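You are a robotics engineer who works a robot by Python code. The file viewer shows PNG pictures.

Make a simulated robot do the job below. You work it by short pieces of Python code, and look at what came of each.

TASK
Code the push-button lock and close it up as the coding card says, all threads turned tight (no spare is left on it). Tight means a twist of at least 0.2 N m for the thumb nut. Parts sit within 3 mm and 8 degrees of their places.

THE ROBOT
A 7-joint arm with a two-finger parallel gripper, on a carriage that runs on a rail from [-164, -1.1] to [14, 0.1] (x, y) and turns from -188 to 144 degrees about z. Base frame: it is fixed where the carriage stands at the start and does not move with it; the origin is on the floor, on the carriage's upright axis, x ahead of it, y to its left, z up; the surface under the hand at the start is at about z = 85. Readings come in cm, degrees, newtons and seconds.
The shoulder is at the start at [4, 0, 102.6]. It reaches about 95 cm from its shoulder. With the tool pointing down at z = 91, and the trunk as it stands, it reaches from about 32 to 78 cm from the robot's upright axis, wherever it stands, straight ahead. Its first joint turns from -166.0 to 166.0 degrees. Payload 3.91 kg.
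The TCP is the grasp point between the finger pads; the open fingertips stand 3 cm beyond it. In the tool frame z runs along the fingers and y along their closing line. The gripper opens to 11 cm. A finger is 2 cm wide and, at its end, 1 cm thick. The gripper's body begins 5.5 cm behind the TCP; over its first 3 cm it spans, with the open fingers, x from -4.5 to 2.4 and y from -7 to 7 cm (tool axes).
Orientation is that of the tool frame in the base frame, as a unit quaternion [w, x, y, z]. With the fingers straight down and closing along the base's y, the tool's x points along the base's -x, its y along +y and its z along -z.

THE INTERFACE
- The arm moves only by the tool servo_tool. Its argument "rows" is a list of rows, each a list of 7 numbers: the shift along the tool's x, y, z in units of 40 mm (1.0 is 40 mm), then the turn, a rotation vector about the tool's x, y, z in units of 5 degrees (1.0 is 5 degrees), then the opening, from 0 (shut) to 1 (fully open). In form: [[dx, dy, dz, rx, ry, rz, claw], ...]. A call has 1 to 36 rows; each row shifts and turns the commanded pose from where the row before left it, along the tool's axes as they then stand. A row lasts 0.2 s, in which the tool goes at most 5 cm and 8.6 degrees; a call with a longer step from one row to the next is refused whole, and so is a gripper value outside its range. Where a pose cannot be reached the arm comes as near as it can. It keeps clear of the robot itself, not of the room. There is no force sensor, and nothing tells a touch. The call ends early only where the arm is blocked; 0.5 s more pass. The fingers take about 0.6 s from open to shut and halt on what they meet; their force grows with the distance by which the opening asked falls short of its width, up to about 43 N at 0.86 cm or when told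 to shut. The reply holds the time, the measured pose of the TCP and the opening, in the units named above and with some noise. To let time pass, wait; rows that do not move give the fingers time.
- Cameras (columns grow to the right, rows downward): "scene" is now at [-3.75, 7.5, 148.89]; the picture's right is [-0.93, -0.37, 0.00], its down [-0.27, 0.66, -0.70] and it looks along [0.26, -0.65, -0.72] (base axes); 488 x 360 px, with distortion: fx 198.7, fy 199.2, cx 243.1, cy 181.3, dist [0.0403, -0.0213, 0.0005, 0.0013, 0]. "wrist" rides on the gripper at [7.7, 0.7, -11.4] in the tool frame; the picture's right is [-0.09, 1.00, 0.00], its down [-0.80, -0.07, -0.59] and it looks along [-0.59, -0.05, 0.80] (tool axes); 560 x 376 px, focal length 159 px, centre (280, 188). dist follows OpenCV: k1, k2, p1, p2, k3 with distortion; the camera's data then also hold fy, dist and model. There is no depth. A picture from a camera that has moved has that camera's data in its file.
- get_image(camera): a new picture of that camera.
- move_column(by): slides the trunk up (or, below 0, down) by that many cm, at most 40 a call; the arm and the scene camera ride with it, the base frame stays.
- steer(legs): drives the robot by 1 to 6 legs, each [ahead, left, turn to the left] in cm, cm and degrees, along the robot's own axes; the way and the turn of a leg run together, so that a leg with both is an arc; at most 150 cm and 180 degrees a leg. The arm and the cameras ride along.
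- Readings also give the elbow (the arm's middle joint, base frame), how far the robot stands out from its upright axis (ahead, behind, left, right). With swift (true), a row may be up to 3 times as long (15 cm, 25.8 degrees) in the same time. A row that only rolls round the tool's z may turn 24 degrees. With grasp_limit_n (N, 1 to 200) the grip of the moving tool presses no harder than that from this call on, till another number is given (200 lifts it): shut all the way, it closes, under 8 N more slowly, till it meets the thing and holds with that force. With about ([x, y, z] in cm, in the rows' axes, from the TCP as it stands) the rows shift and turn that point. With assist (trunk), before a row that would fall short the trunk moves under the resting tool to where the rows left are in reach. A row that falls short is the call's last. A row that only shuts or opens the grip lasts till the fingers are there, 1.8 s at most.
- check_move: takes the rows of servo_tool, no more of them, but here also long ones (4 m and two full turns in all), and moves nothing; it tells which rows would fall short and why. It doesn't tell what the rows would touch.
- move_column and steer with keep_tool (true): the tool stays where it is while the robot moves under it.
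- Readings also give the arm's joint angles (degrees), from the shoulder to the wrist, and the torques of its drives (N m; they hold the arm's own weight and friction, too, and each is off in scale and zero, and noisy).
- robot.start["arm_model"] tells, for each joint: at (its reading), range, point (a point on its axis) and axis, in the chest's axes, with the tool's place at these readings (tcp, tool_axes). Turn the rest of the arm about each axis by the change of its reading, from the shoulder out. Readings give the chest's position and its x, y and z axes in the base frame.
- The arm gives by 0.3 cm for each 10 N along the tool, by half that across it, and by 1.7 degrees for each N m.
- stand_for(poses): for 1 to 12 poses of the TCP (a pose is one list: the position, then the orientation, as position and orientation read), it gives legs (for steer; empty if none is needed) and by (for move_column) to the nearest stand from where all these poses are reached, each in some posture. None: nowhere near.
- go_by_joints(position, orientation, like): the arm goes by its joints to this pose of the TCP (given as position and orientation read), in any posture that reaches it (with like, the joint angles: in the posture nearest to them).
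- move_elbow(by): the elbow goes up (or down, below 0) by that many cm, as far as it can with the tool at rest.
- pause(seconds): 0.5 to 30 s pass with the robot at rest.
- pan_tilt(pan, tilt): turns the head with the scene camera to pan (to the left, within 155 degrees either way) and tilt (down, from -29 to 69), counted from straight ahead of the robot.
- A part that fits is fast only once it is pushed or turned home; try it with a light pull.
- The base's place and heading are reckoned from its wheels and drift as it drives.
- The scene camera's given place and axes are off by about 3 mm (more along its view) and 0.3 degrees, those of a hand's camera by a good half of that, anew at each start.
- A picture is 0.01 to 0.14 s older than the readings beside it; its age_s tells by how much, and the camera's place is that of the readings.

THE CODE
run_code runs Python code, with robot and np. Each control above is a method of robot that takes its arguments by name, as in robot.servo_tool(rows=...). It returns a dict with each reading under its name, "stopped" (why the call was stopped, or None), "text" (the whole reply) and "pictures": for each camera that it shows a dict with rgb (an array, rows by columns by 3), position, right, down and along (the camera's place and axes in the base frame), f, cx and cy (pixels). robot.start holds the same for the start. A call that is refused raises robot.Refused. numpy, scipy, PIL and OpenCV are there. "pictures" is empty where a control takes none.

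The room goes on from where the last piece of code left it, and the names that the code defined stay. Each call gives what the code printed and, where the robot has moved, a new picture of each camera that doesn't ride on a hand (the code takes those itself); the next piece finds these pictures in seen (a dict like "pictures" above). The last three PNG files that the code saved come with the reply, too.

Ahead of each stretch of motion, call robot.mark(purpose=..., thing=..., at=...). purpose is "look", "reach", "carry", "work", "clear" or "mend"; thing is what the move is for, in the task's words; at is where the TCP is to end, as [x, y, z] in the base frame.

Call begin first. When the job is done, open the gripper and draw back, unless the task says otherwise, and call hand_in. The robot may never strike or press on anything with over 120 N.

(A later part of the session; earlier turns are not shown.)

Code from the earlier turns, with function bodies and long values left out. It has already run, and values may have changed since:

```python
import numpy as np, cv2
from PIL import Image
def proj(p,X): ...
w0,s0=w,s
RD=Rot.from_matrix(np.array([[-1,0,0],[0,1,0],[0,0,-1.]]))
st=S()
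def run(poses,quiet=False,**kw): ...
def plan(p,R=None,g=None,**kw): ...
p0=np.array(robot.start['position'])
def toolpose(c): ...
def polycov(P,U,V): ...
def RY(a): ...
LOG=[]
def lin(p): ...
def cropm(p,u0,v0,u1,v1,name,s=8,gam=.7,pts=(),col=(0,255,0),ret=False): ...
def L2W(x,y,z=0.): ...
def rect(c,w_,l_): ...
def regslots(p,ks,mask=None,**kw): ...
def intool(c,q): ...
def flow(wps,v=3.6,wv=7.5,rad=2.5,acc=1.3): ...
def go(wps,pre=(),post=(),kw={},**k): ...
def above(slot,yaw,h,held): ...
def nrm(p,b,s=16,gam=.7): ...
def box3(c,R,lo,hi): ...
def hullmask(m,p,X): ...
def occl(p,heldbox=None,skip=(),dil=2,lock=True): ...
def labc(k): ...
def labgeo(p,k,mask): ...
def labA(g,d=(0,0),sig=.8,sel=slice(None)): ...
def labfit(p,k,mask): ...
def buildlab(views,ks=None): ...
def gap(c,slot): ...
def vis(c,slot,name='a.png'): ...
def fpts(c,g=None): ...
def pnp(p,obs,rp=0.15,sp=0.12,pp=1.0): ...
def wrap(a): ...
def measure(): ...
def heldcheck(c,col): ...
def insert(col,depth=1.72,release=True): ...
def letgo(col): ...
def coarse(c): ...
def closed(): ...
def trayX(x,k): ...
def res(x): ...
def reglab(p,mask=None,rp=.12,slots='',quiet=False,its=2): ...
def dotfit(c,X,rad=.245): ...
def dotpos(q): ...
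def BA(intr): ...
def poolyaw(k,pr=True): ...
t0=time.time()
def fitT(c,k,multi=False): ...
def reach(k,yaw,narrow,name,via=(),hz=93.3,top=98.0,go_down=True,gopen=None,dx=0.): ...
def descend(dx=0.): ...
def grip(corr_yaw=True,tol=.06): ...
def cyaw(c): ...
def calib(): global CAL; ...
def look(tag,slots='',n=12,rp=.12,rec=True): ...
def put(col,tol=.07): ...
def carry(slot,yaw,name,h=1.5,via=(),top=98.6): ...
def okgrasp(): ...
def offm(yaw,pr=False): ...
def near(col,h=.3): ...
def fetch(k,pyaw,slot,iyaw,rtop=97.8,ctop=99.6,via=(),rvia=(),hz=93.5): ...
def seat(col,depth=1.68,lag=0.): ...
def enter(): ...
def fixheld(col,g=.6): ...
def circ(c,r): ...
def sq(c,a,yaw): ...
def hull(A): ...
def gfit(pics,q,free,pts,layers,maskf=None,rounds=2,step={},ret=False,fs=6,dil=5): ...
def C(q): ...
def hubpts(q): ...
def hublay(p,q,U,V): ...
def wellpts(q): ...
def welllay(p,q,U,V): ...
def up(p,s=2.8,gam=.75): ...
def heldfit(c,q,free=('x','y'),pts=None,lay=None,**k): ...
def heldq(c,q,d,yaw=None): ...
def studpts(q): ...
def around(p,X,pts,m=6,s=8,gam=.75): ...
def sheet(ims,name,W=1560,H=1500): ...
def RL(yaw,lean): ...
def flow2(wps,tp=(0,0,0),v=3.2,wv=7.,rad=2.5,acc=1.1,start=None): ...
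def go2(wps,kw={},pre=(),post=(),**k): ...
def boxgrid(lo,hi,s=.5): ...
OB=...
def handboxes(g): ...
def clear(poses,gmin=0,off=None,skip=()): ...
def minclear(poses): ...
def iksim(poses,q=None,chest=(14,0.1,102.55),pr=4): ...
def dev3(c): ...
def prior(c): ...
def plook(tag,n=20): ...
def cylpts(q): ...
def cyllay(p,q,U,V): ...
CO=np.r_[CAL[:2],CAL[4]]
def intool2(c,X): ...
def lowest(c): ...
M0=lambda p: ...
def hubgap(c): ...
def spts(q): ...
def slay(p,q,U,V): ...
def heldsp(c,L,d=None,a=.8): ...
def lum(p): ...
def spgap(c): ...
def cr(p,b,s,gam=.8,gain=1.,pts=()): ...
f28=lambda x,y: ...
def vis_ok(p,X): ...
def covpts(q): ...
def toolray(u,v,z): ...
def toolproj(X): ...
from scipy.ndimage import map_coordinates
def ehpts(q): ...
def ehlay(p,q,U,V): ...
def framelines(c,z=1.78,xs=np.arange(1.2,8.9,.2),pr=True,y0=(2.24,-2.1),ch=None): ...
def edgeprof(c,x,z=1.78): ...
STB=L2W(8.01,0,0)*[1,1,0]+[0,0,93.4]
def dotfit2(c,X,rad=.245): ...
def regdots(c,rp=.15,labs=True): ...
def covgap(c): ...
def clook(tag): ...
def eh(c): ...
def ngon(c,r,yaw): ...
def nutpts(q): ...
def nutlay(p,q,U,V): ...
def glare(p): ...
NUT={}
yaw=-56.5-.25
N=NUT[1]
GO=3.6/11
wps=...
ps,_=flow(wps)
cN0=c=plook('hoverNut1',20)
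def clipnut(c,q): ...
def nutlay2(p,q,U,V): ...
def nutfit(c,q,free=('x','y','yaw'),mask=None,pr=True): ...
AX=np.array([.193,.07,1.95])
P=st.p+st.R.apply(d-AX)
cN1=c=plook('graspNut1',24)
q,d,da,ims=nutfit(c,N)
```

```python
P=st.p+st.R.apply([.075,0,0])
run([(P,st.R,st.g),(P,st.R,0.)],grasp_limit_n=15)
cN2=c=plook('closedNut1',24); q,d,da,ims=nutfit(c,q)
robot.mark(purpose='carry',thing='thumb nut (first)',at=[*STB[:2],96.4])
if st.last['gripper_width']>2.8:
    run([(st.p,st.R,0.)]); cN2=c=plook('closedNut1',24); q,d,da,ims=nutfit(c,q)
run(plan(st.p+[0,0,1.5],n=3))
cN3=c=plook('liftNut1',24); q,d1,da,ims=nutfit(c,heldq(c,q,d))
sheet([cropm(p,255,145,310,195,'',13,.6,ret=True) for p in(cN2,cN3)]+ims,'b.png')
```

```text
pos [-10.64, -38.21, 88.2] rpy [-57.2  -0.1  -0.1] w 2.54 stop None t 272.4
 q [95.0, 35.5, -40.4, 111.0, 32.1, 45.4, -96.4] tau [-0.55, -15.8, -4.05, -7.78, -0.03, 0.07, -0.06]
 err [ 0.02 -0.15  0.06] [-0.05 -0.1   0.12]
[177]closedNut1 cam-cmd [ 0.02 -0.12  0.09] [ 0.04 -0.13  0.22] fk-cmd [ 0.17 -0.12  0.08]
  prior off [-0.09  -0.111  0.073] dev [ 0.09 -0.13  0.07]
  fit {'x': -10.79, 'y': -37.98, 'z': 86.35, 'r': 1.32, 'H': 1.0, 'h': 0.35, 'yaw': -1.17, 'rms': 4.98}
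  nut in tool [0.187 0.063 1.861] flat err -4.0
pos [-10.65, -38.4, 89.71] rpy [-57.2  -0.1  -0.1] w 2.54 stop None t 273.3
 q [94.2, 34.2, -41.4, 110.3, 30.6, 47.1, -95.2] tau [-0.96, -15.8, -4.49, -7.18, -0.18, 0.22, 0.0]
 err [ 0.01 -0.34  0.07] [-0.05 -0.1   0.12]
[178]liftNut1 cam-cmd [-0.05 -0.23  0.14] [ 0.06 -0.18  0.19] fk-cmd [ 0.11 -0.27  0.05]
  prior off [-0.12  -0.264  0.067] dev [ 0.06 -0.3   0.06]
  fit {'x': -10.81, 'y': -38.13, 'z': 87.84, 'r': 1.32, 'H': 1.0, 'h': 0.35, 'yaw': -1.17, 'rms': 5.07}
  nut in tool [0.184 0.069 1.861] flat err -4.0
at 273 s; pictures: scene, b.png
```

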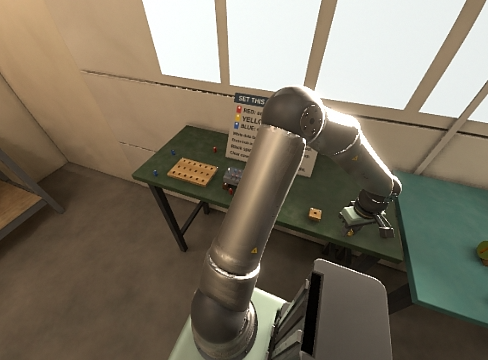

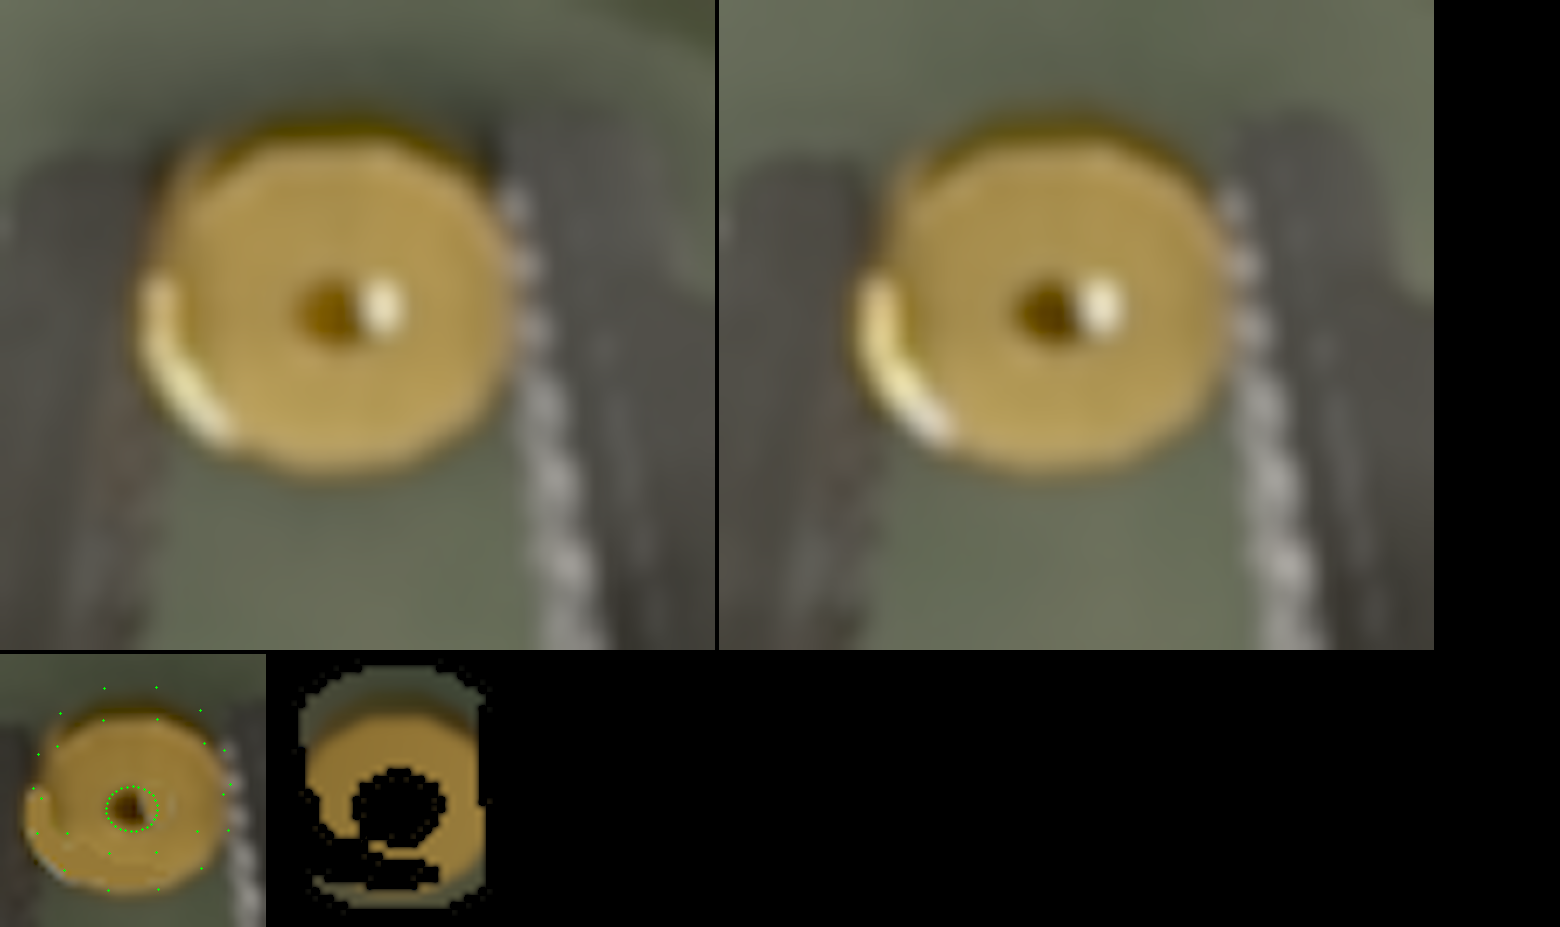

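```python
NH=np.array([.186,.067,1.86]); NUTH=1.3
yaw=30.
P=np.r_[STB[:2],97.2]-CO-np.array([.08,-.12,.15])
wps=[(-9,-38.6,94,-54,0),(3,-40.5,99.3,-30,0),(22,-43,99.8,8,0),(P[0],P[1],99.6,yaw,0),(*P,yaw,0)]
ps,_=flow(wps,v=3.4); clear(ps,gmin=.24,skip=('nut1',)); Q=iksim(ps,pr=0); print(Q[-1].round(0))
if abs(Q[-1][6])<160:
    go(wps,v=3.4)
    st.held=NH; st.hs=np.array([1.4,1.4,0]); st.hh=1.3
    def nlook(tag,S,fit=True):
        c=plook(tag,24); c=regdots(c); LOG[-1]=c; pt,Rt=toolpose(c); print('  off',(pt-st.p).round(3),np.degrees((Rt*st.R.inv()).as_rotvec()).round(2))
        X=pt+Rt.apply(NH); ims=[]
        if fit: q,d,da,ims=nutfit(c,dict(N,x=X[0],y=X[1],z=X[2],yaw=st.yaw))
        e=pt+Rt.apply(NH+[0,0,NUTH])-S; print('  nut foot - stud tip',e.round(3))
        sheet([cr(c,(252,135,312,195),12,.7),cr(c,(252,135,312,195),12,.7,1,np.r_[circ(S,.3),ngon(X,1.31,st.yaw),circ(X,.35)[::2]])]+ims,'b.png')
        return c,e
    c,e=nlook('hoverB',STB); Image.fromarray(up(c)).save('a.png')
```

```text
{'lock': (3.4, 6), 'tumb': (2.4, 4), 'studA': (3.8, 6), 'studB': (0.8, 4), 'spindle': (1.6, 6), 'cover': (1.9, 4), 'table_f': (2.4, 4)}
[  52.   27.  -20.  100.   11.   55. -106.]
pos [37.77, -47.09, 97.07] rpy [29.9  0.   0.1] w 2.54 stop None t 277.5
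 q [51.8, 26.4, -19.7, 99.9, 10.5, 55.5, -105.6] tau [-0.31, -16.5, -1.75, -8.61, -0.11, 0.08, -0.04]
 err [-0.21  0.06  0.03] [ 0.11  0.03 -0.09]
[179]hoverB cam-cmd [-0.17  0.16  0.12] [ 0.05  0.13 -0.13] fk-cmd [0.03 0.09 0.13]
  prior off [-0.069  0.305  0.082] dev [-0.09  0.07  0.08]
dots 162738950Z [-0.071 -0.    -0.024 -0.022 -0.079 -0.063] rms 0.078
  off [-0.121  0.293  0.066] [ 0.03  0.05 -0.2 ]
  fit {'x': 37.64, 'y': -46.9, 'z': 95.25, 'r': 1.32, 'H': 1.0, 'h': 0.35, 'yaw': 29.88, 'rms': 27.62}
  nut in tool [0.206 0.071 1.86 ] flat err 0.1
  nut foot - stud tip [-0.197  0.16   0.547]
at 278 s; pictures: scene, b.png, a.png
```

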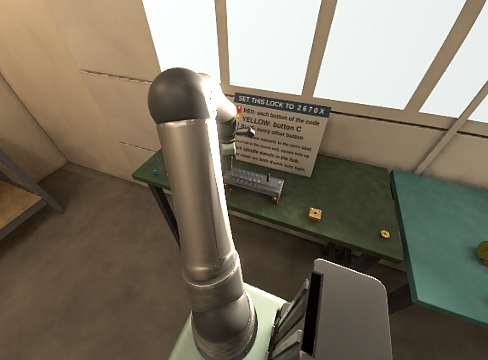

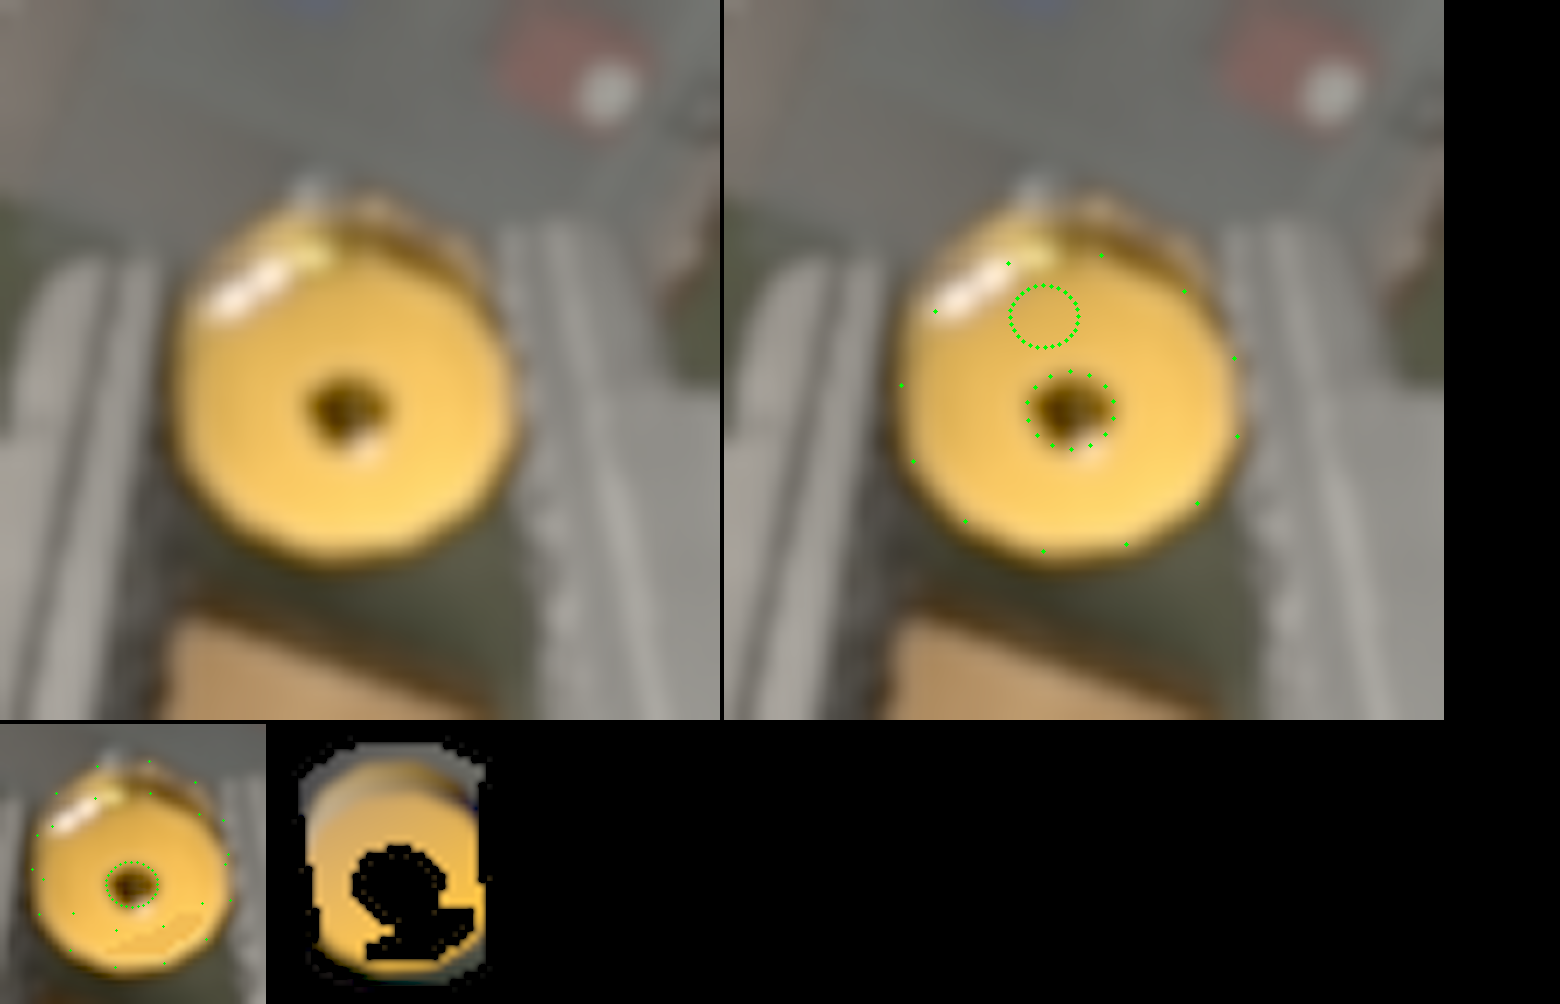

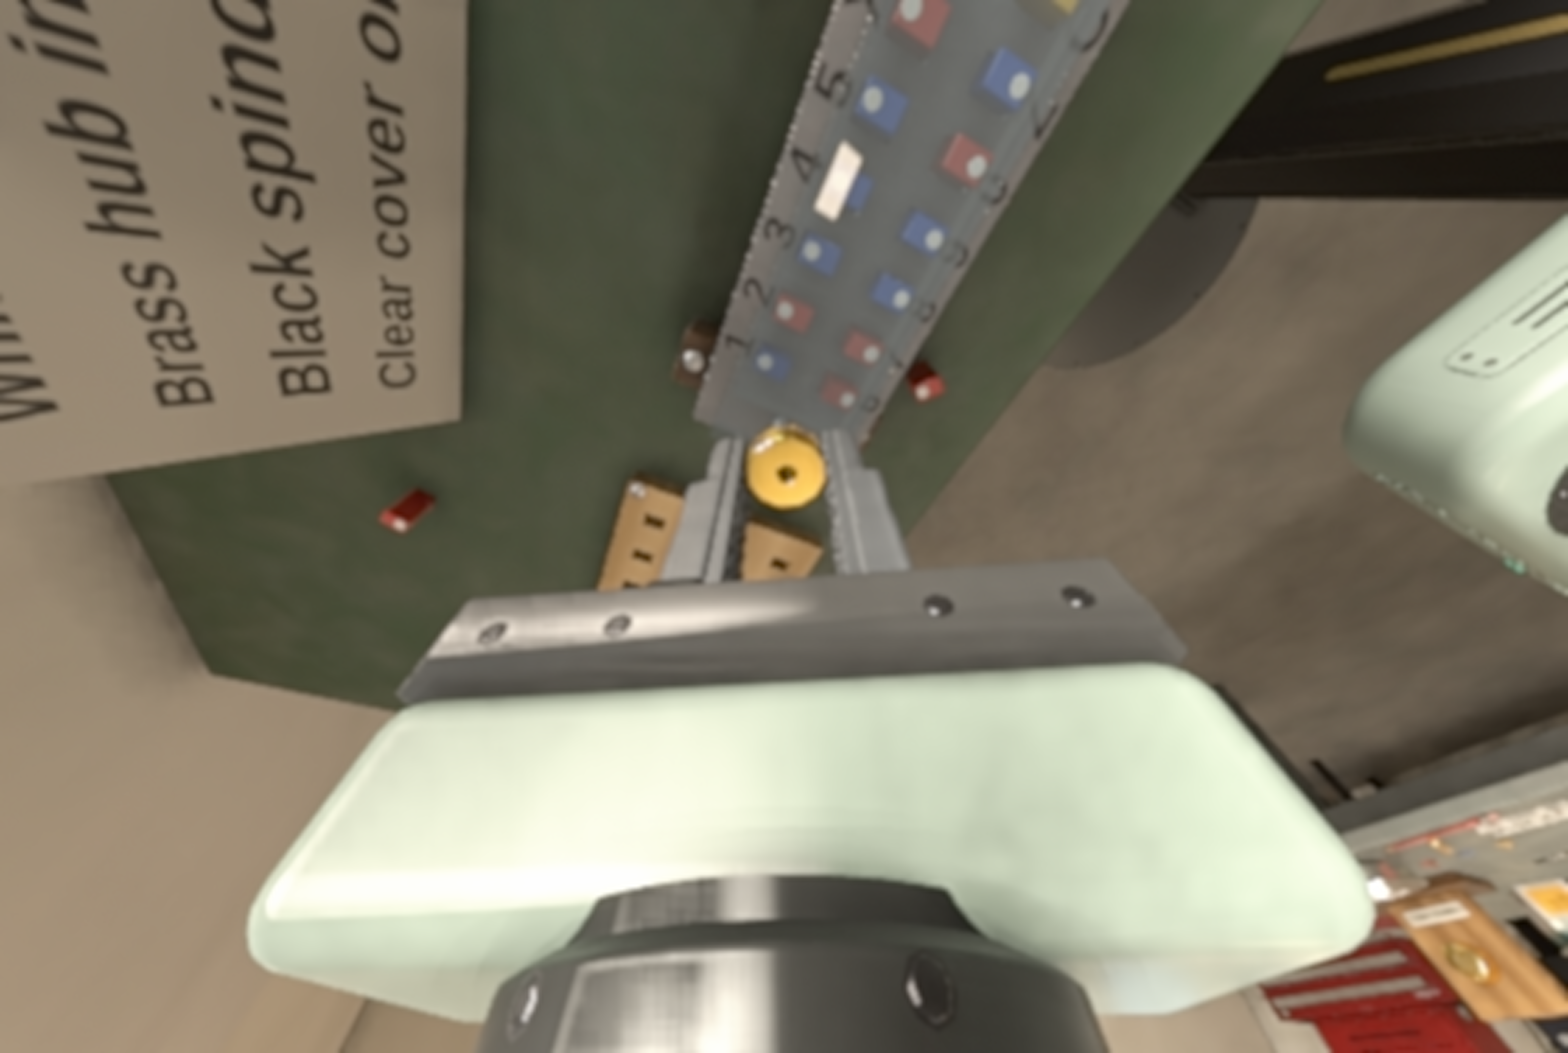

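```python
STB[0]=37.865; e[0]-=.01
P=st.p-np.r_[e[:2]*.7,0]
run([(P-[0,0,z],st.R,0) for z in(.1,.28,.3)])
c,e=nlook('nearB',STB,fit=False)
```

```text
pos [38.18, -47.36, 96.84] rpy [29.9  0.   0.1] w 2.54 stop None t 278.3
 q [51.9, 27.1, -19.6, 99.4, 10.6, 55.5, -105.6] tau [-0.47, -16.36, -1.92, -9.27, -0.06, 0.08, -0.04]
 err [ 0.06 -0.1   0.1 ] [ 0.11  0.03 -0.09]
[180]nearB cam-cmd [-0.11 -0.13  0.11] [ 0.14  0.16 -0.07] fk-cmd [ 0.02 -0.04  0.09]
  prior off [0.046 0.179 0.094] dev [ 0.04 -0.07  0.09]
dots 162738950Z [-0.137 -0.004  0.025  0.01  -0.192 -0.158] rms 0.078
  off [-0.043  0.157  0.143] [ 0.15 -0.04 -0.22]
  nut foot - stud tip [ 0.02  -0.082  0.323]
at 278 s; pictures: scene, b.png
```

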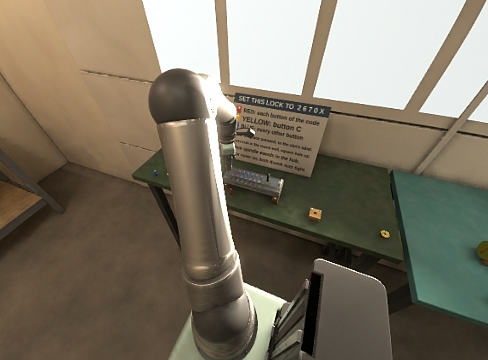

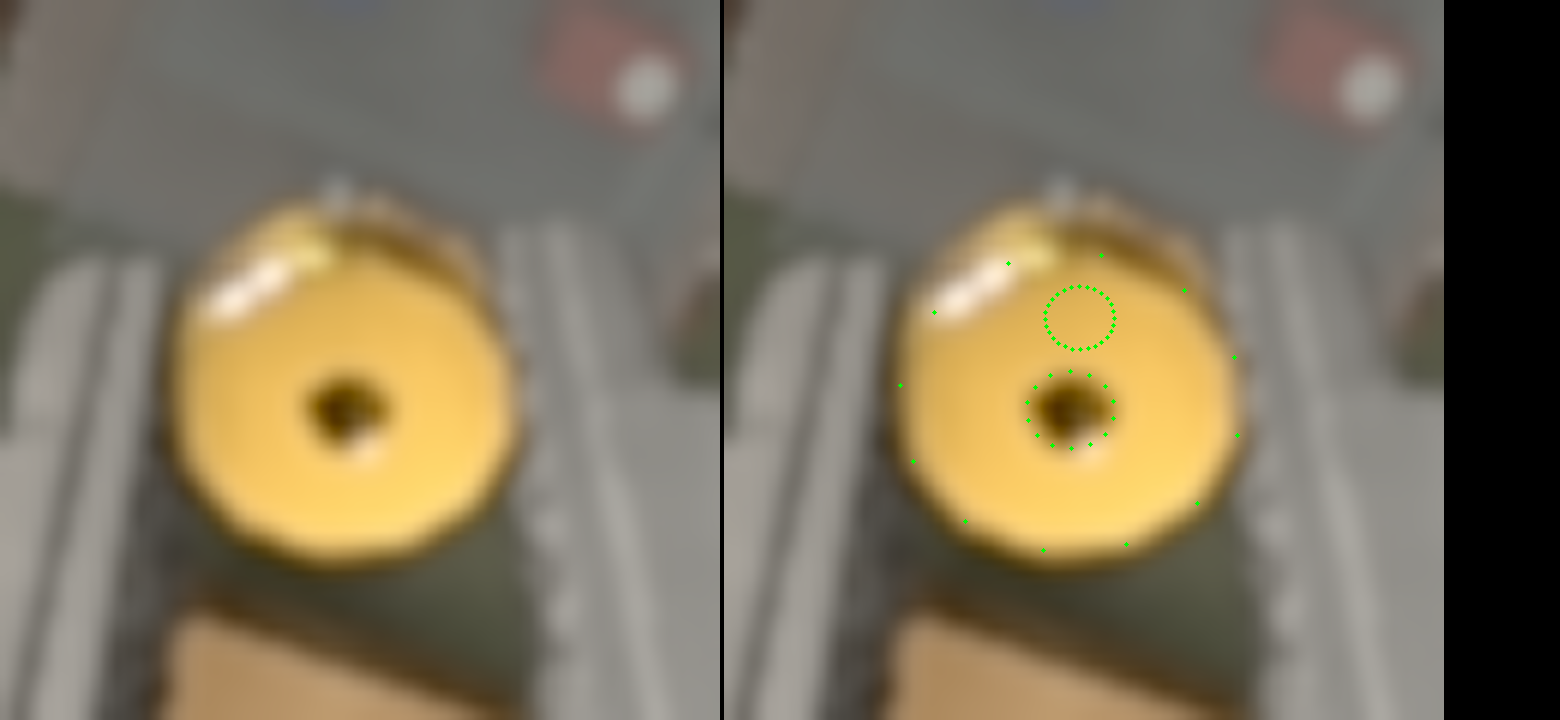

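```python
P=st.p+[-.01,.045,0]
run([(P-[0,0,z],st.R,0) for z in(.08,.16,.28,.42,.58)])
c,e=nlook('onB',STB)
```

```text
pos [38.05, -47.24, 96.17] rpy [29.9  0.   0.1] w 2.54 stop None t 279.5
 q [51.9, 27.4, -19.4, 100.0, 10.8, 54.5, -105.6] tau [-0.1, -16.41, -2.09, -8.82, -0.1, 0.13, -0.09]
 err [-0.06 -0.02  0.01] [ 0.11  0.03 -0.09]
[181]onB cam-cmd [-0.12  0.08  0.1 ] [ 0.15  0.21 -0.16] fk-cmd [0.12 0.03 0.06]
  prior off [0.039 0.245 0.041] dev [0.03 0.01 0.03]
dots 162738950Z [-0.087 -0.008 -0.024  0.046 -0.206 -0.111] rms 0.069
  off [-0.001  0.233  0.044] [ 0.2   0.   -0.27]
  fit {'x': 37.91, 'y': -47.03, 'z': 94.34, 'r': 1.32, 'H': 1.0, 'h': 0.35, 'yaw': 31.06, 'rms': 27.04}
  nut in tool [0.205 0.054 1.86 ] flat err 1.3
  nut foot - stud tip [ 0.05   0.042 -0.356]
at 280 s; pictures: scene, b.png
```

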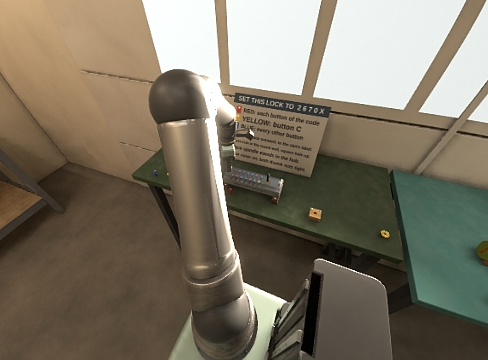

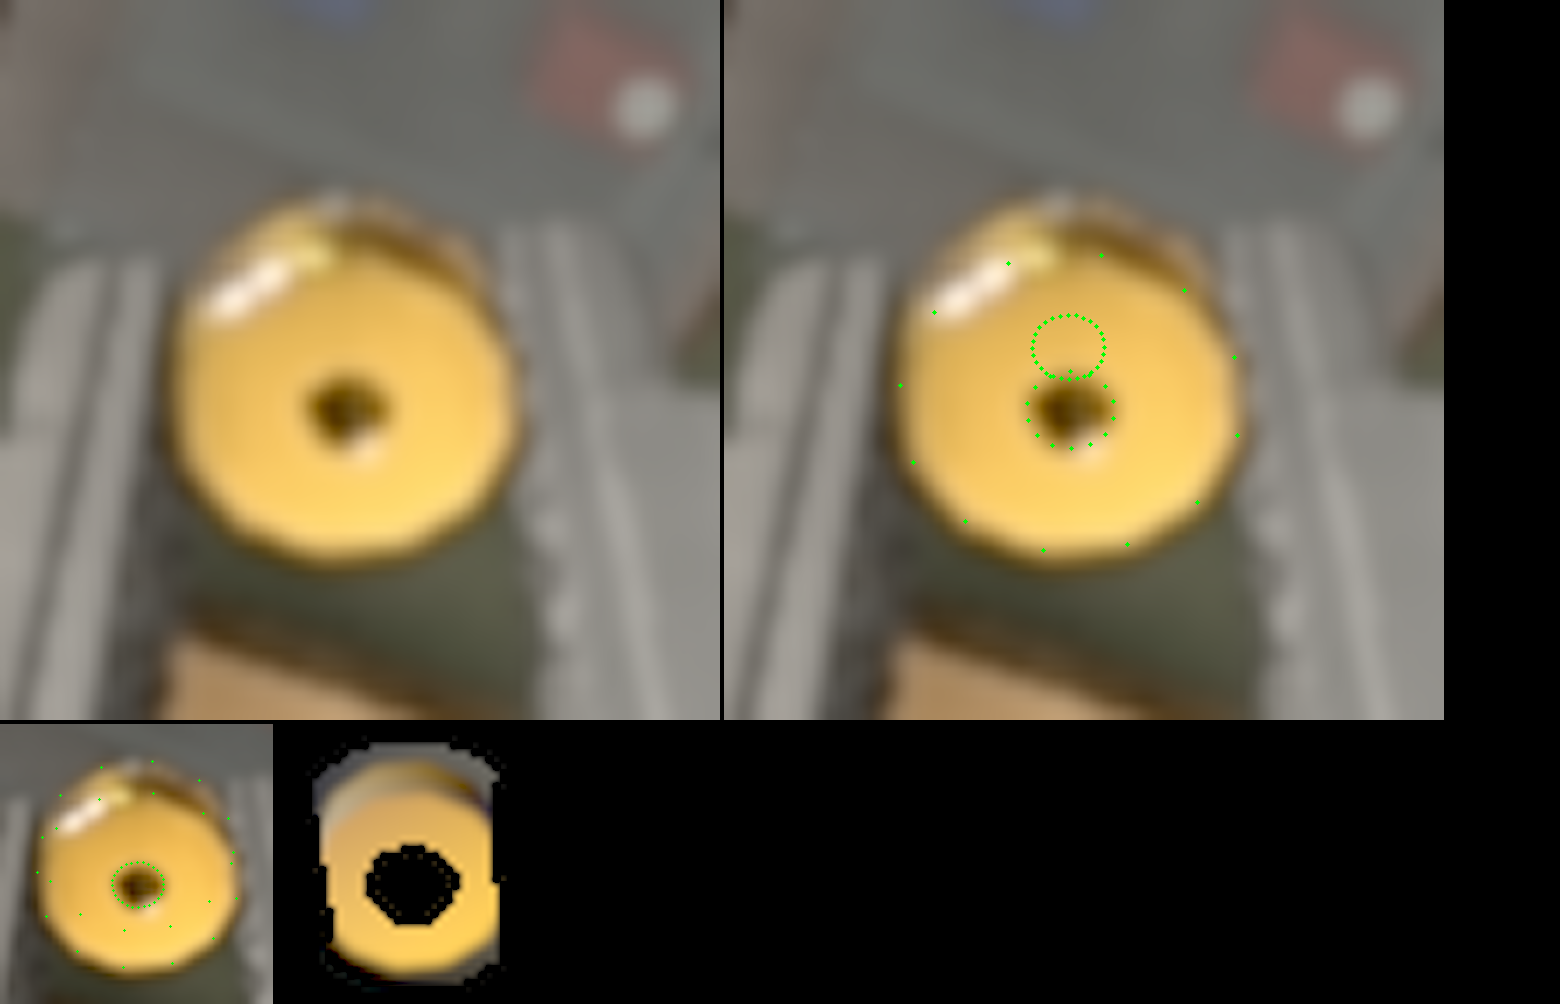

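```python
def tq(n=40):
    rs=[robot.get_image(camera='wrist') for i in range(n)]
    T_=np.array([r['joint torques'] for r in rs]); return T_.mean(0),T_.std(0),np.mean([r['position'] for r in rs],0)
t0,s0,p0=tq(); print(t0.round(2),s0.round(2),p0.round(3))
P=st.p+[-.03,-.02,0]
run([(P-[0,0,z],st.R,0) for z in(.12,.24,.3)])
c,e=nlook('onB',STB)
t1,s1,p1=tq(); print(t1.round(2),(t1-t0).round(2),p1.round(3))
```

```text
Traceback (most recent call last):
  File "code142", line 4, in <module>
    t0,s0,p0=tq(); print(t0.round(2),s0.round(2),p0.round(3))
             ~~^^
  File "code142", line 3, in tq
    T_=np.array([r['joint torques'] for r in rs]); return T_.mean(0),T_.std(0),np.mean([r['position'] for r in rs],0)
                 ~^^^^^^^^^^^^^^^^^
KeyError: 'joint torques'
at 280 s; pictures: none, as the robot has not moved
```

```python
r=robot.get_image(camera='wrist'); print([k for k in r.keys()], r['text'])
P=st.p+[-.03,-.02,0]
run([(P-[0,0,z],st.R,0) for z in(.12,.24,.3)])
c,e=nlook('onB',STB)
```

```text
['stopped', 'text', 'taken', 'pictures'] taken
pos [38.04, -47.12, 96.01] rpy [29.9  0.   0.1] w 2.57 stop None t 280.3
 q [52.0, 27.6, -19.3, 100.2, 10.9, 54.2, -105.7] tau [0.02, -15.93, -1.61, -9.14, -0.03, -0.05, -0.18]
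 err [-0.04  0.12  0.15] [ 0.11  0.03 -0.09]
[182]onB cam-cmd [-0.09 -0.01  0.06] [ 0.04  0.08 -0.13] fk-cmd [0.13 0.09 0.07]
  prior off [0.049 0.335 0.107] dev [0.04 0.11 0.11]
dots 162738950Z [-0.044 -0.07   0.019  0.02  -0.139 -0.097] rms 0.068
  off [0.038 0.257 0.144] [ 0.06 -0.06 -0.23]
  fit {'x': 37.91, 'y': -47.03, 'z': 94.14, 'r': 1.32, 'H': 1.0, 'h': 0.35, 'yaw': 31.42, 'rms': 27.35}
  nut in tool [0.206 0.062 1.86 ] flat err 1.7
  nut foot - stud tip [ 0.063  0.039 -0.555]
at 280 s; pictures: scene, b.png
```

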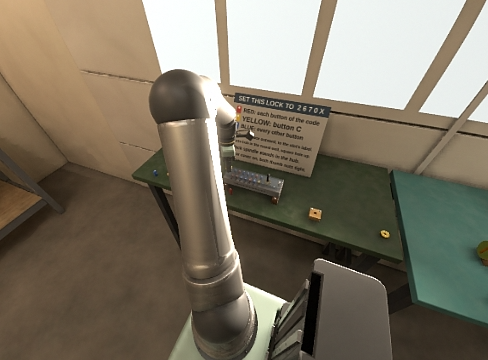

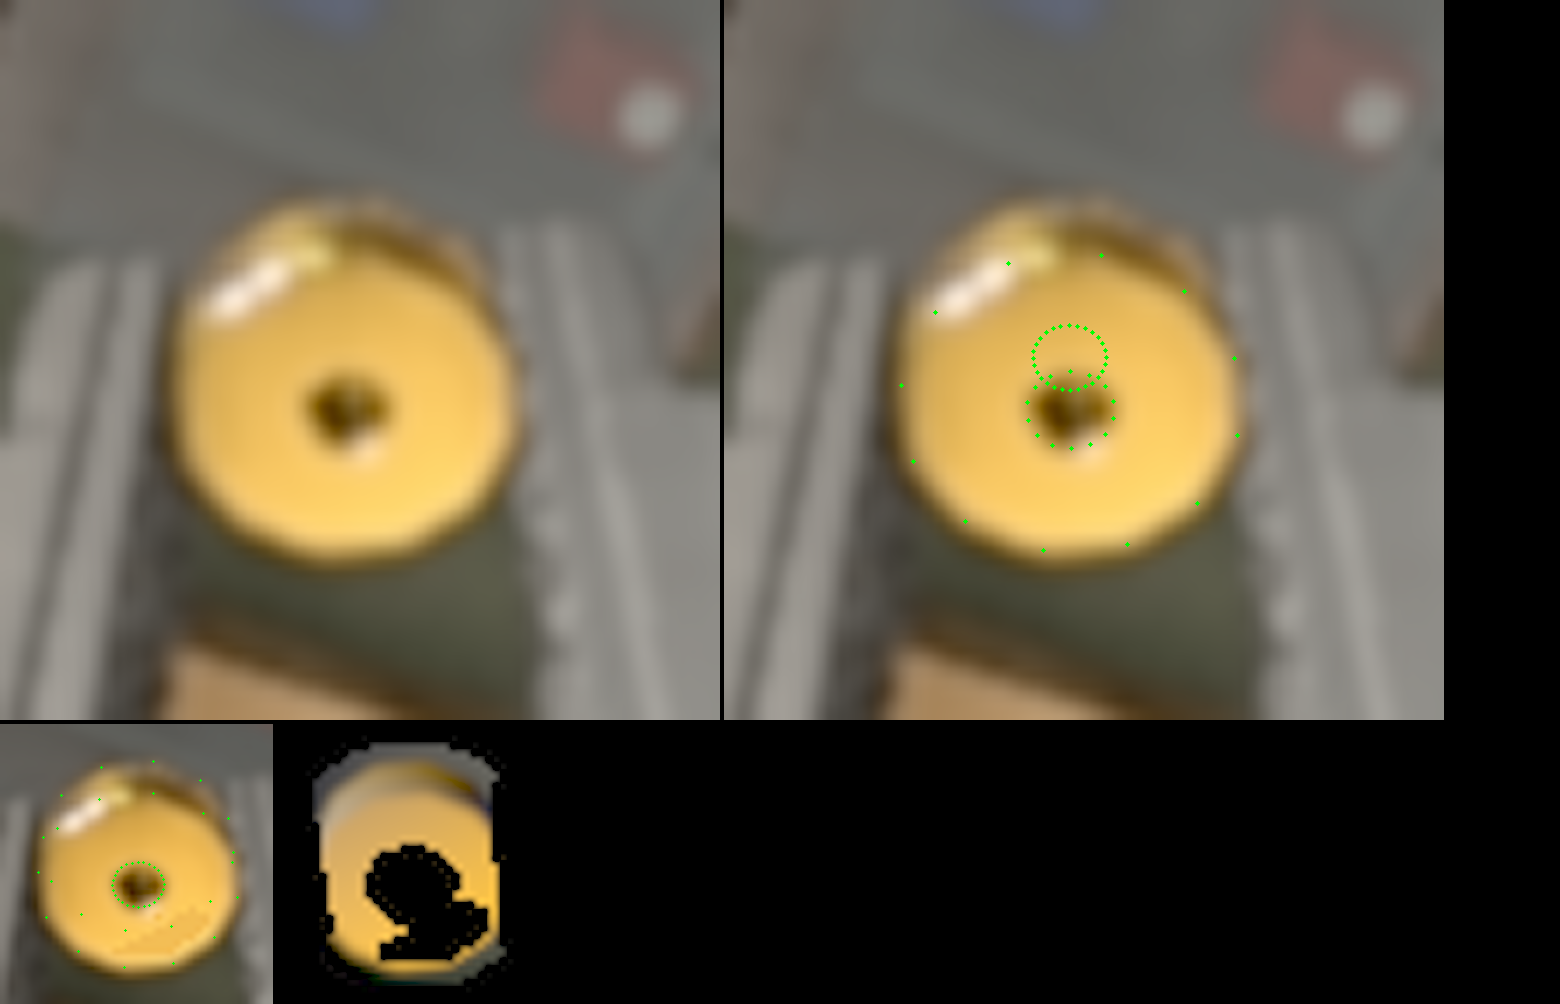

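```python
def rollposes(deg,dp=(0,0,0),g=None,wmax=22.,ramp=(.35,.7)):
    """deg>0: clockwise from above (tighten)"""
    n=max(1,int(np.ceil(abs(deg)/wmax-2*sum(ramp))))+2*len(ramp); w_=np.ones(n)
    for i,f in enumerate(ramp): w_[i]=w_[-1-i]=f
    s_=np.cumsum(w_)/w_.sum(); g=st.g if g is None else g
    return [(st.p+np.array(dp)*t,RY(st.yaw-deg*t),g) for t in s_]
def roll(deg,dp=(0,0,0),g=None,pre=(),post=(),kw={},**k):
    ps=rollposes(deg,dp,g,**k); ps=[(st.p,st.R,x) for x in pre]+ps; ps+=[(ps[-1][0],ps[-1][1],x) for x in post]
    r=run(ps,**kw); st.yaw-=deg
    if r['stopped']:
        y=np.degrees((st.R*RD.inv()).as_euler('zyx')[0]); st.yaw+=wrap180(y-st.yaw)
    return r
wrap180=lambda a:(a+180)%360-180
robot.mark(purpose='work',thing='thumb nut (first): screw it down',at=[*STB[:2],95.5])
try:
    roll(255,(0,0,-.22))
    c,e=nlook('turnB',STB)
except robot.Refused as ex: print('refused',ex)
```

```text
pos [38.14, -47.25, 95.97] rpy [135.1  -0.    0.1] w 2.58 stop None t 283.5
 q [18.9, 50.7, -73.8, 100.1, 51.7, 71.2, 118.4] tau [0.6, -14.81, -7.48, -6.58, -0.41, -0.2, -0.04]
 err [ 0.06 -0.01  0.33] [ 0.11 -0.04  0.08]
[183]turnB cam-cmd [-0.    0.08  0.15] [ 0.11 -0.1  -0.01] fk-cmd [ 0.09 -0.03  0.22]
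  prior off [-0.207  0.404  0.257] dev [ 0.07 -0.02  0.27]
dots 234Z [-0.143  0.003 -0.021 -0.124 -0.227 -0.095] rms 0.142
  off [-0.295  0.391  0.203] [-0.02 -0.32 -0.1 ]
  fit {'x': 37.81, 'y': -47.21, 'z': 93.98, 'r': 1.32, 'H': 1.0, 'h': 0.35, 'yaw': -220.91, 'rms': 10.15}
  nut in tool [0.26  0.245 1.86 ] flat err 4.2
  nut foot - stud tip [ 0.023  0.023 -0.716]
at 283 s; pictures: scene, b.png
```

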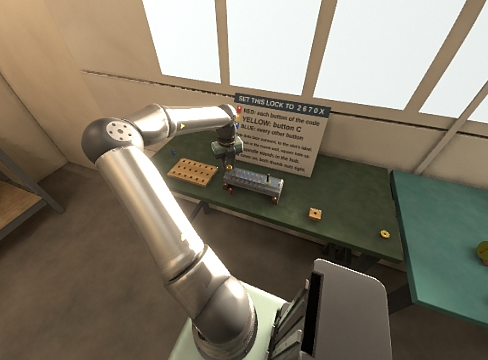

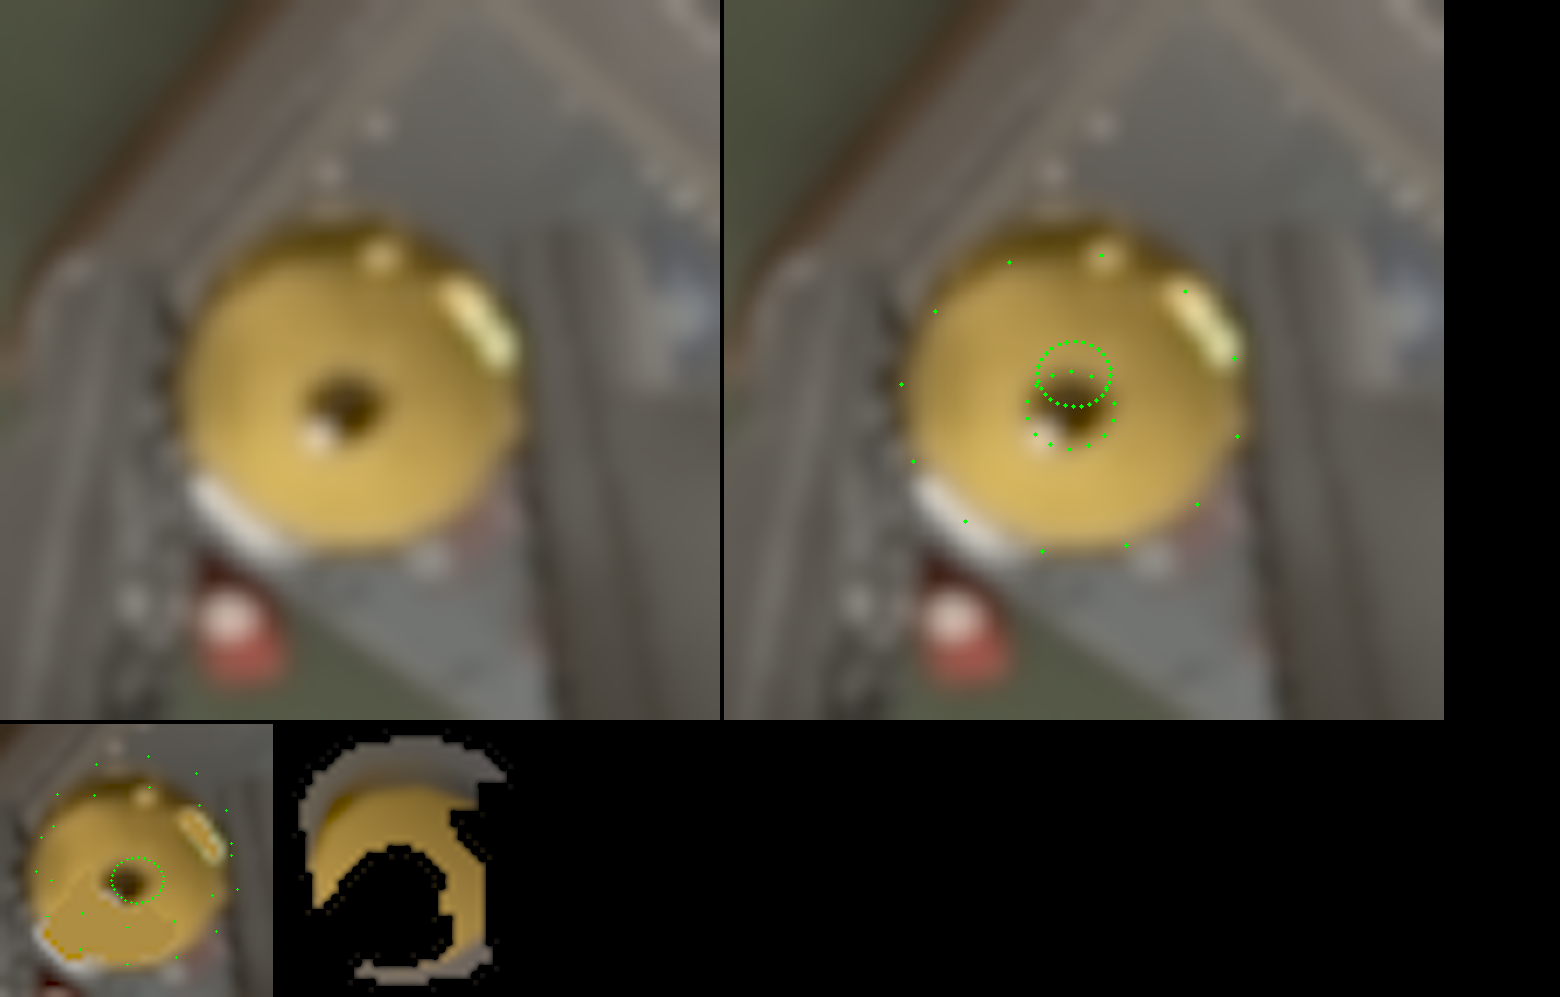

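```python
print(st.last['text'])
GO=3.55/11
robot.mark(purpose='work',thing='thumb nut (first): take a new grip and screw on',at=[*STB[:2],95.5])
run([(st.p,st.R,GO)],quiet=False); st.held=None
cB1=c=plook('relB',24)
roll(-270)
def freenut(tag,S,z,yaw0):
    c=plook(tag,24); c=regdots(c); LOG[-1]=c; pt,Rt=toolpose(c); print('  off',(pt-st.p).round(3))
    q,d,da,ims=nutfit(c,dict(N,x=S[0],y=S[1],z=z,yaw=yaw0),('x','y','yaw'))
    # height from the ray to the top's centre and the stud's axis
    r_=C(q)-c['position']; t=((S-c['position'])[:2]@r_[:2])/(r_[:2]@r_[:2]); X=c['position']+t*r_; print('  top on stud axis',X.round(3),'in tool',Rt.inv().apply(X-pt).round(3))
    sheet([cr(c,(252,135,312,195),12,.7),cr(c,(252,135,312,195),12,.7,1,np.r_[ngon(C(q),1.31,q['yaw']),circ(C(q),.35)[::2]])]+ims,'b.png')
    return c,X,da
STB[:2]=[37.89,-47.035]
cB2,X,da=freenut('openB',STB,94.0,st.yaw)
```

```text
clock: 283.5
position: [38.14, -47.25, 95.97]
orientation: [-0.001, 0.924, -0.382, 0.0]
gripper_width: 2.58
joint angles: [18.9, 50.7, -73.8, 100.1, 51.7, 71.2, 118.4]
joint torques: [0.6, -14.81, -7.48, -6.58, -0.41, -0.2, -0.04]
elbow: [45.17, -13.26, 125.9]
joints allow a turn about the tool's z of: [60.0, -360.0]
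trunk travel left (down, up): [-47.1, 11.9]
robot x, y, heading: [13.7, 0.08, -0.2]
stands out: [39.3, 199.1, 22.0, 55.9]
chest position: [14.07, 0.12, 102.59]
chest axes: [[1.0, -0.0013, -0.0001], [0.0013, 1.0, -0.0001], [0.0001, 0.0001, 1.0]]
head pan, tilt: [-68.2, 45.7]
pos [38.06, -47.17, 95.81] rpy [135.   -0.1   0.2] w 3.57 stop None t 284.0
 q [19.0, 50.7, -73.6, 100.2, 51.8, 71.1, 118.4] tau [-0.85, -15.9, -7.76, -6.97, -0.22, 0.08, -0.05]
 err [-0.02  0.07  0.17] [ 0.21 -0.09 -0.03]
[184]relB cam-cmd [ 0.07 -0.19  0.01] [ 0.13 -0.06 -0.03] fk-cmd [0.09 0.   0.08]
  prior off [-0.242  0.452  0.121] dev [0.04 0.03 0.12]
pos [38.06, -47.27, 95.73] rpy [45.3  0.   0.1] w 3.57 stop None t 287.5
 q [54.4, 27.5, -16.2, 100.2, 9.1, 53.7, -119.5] tau [-0.78, -16.96, -2.45, -8.88, -0.16, 0.09, -0.08]
 err [-0.02 -0.03  0.09] [0.11 0.04 0.28]
[185]openB cam-cmd [-0.02 -0.1   0.24] [0.03 0.12 0.18] fk-cmd [0.1  0.   0.07]
  prior off [0.034 0.28  0.082] dev [ 0.04 -0.02  0.08]
dots 1238450XZC [-0.031 -0.024  0.024  0.073 -0.129 -0.21 ] rms 0.074
  off [0.047 0.248 0.125]
  fit {'x': 37.9, 'y': -47.04, 'z': 94.0, 'r': 1.32, 'H': 1.0, 'h': 0.35, 'yaw': 44.86, 'rms': 24.39}
  nut in tool [0.197 0.122 1.765] flat err -0.1
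  top on stud axis [ 37.898 -47.044  94.011] in tool [0.203 0.123 1.754]
at 287 s; pictures: scene, b.png
```

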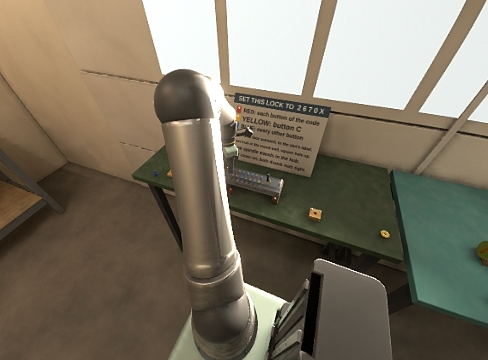

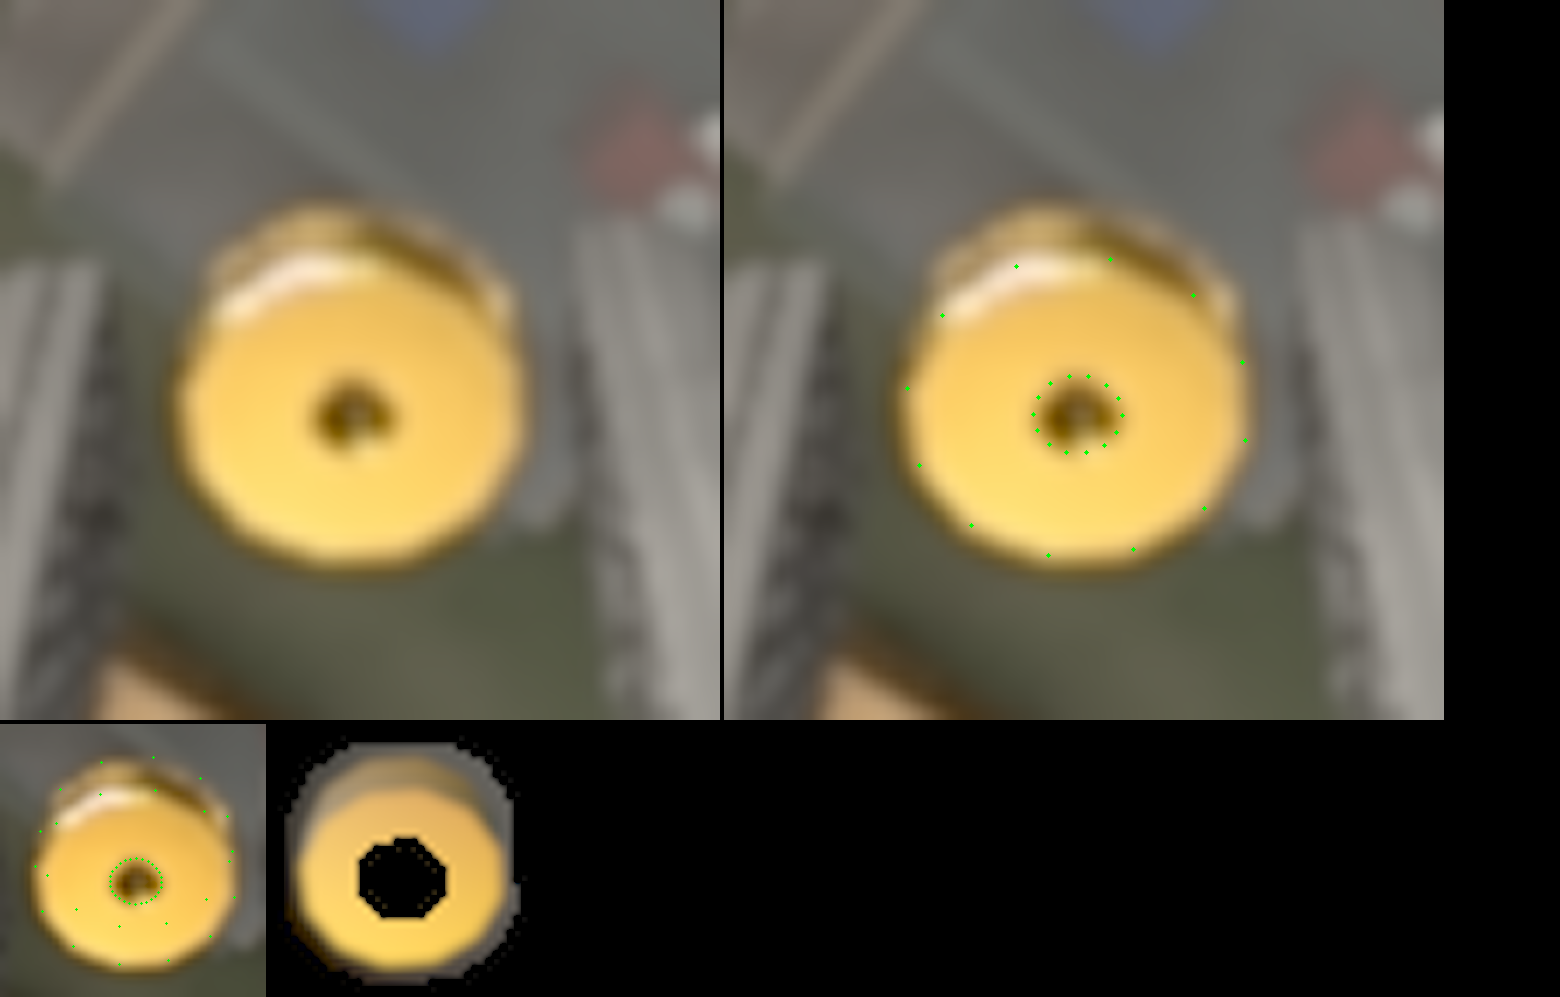

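```python
P=st.p+st.R.apply([0,.03,0])
run([(P,st.R,0.)],grasp_limit_n=18)
roll(300,(0,0,-.12))
cB3=c=plook('turnB2',24)
run([(st.p,st.R,GO)])
cB4=c=plook('relB2',24)
sheet([cr(p,(252,135,312,195),12,.7) for p in(cB3,cB4)],'a.png')
```

```text
pos [38.0, -47.48, 95.8] rpy [45.3  0.1 -0. ] w 2.56 stop None t 288.4
 q [54.5, 27.5, -16.2, 100.2, 9.0, 53.7, -119.7] tau [-0.21, -16.68, -1.35, -9.05, -0.02, 0.02, -0.11]
 err [-0.06 -0.26  0.16] [-0.04  0.11  0.28]
pos [38.1, -47.41, 95.71] rpy [105.1  -0.4  -0.3] w 2.55 stop None t 292.0
 q [17.6, 54.8, -78.1, 100.3, 56.4, 74.3, 145.3] tau [-1.24, -14.89, -7.28, -6.09, -0.26, 0.96, -0.05]
 err [ 0.04 -0.19  0.19] [-0.28 -0.36  0.11]
[186]turnB2 cam-cmd [ 0.09 -0.05  0.18] [-0.19 -0.28  0.09] fk-cmd [ 0.22 -0.1   0.14]
  prior off [-0.049  0.3    0.16 ] dev [ 0.13 -0.14  0.17]
pos [38.28, -47.31, 95.71] rpy [105.1  -0.2  -0.1] w 3.55 stop None t 292.6
 q [17.4, 54.8, -78.0, 100.6, 56.5, 74.2, 145.4] tau [0.18, -15.99, -8.3, -6.54, -0.15, 0.24, -0.13]
 err [ 0.22 -0.09  0.19] [-0.14 -0.18  0.11]
[187]relB2 cam-cmd [ 0.05 -0.12  0.17] [-0.23 -0.29  0.12] fk-cmd [ 0.31  0.08 -0.02]
  prior off [0.072 0.426 0.087] dev [ 0.26 -0.    0.09]
at 293 s; pictures: scene, a.png
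```

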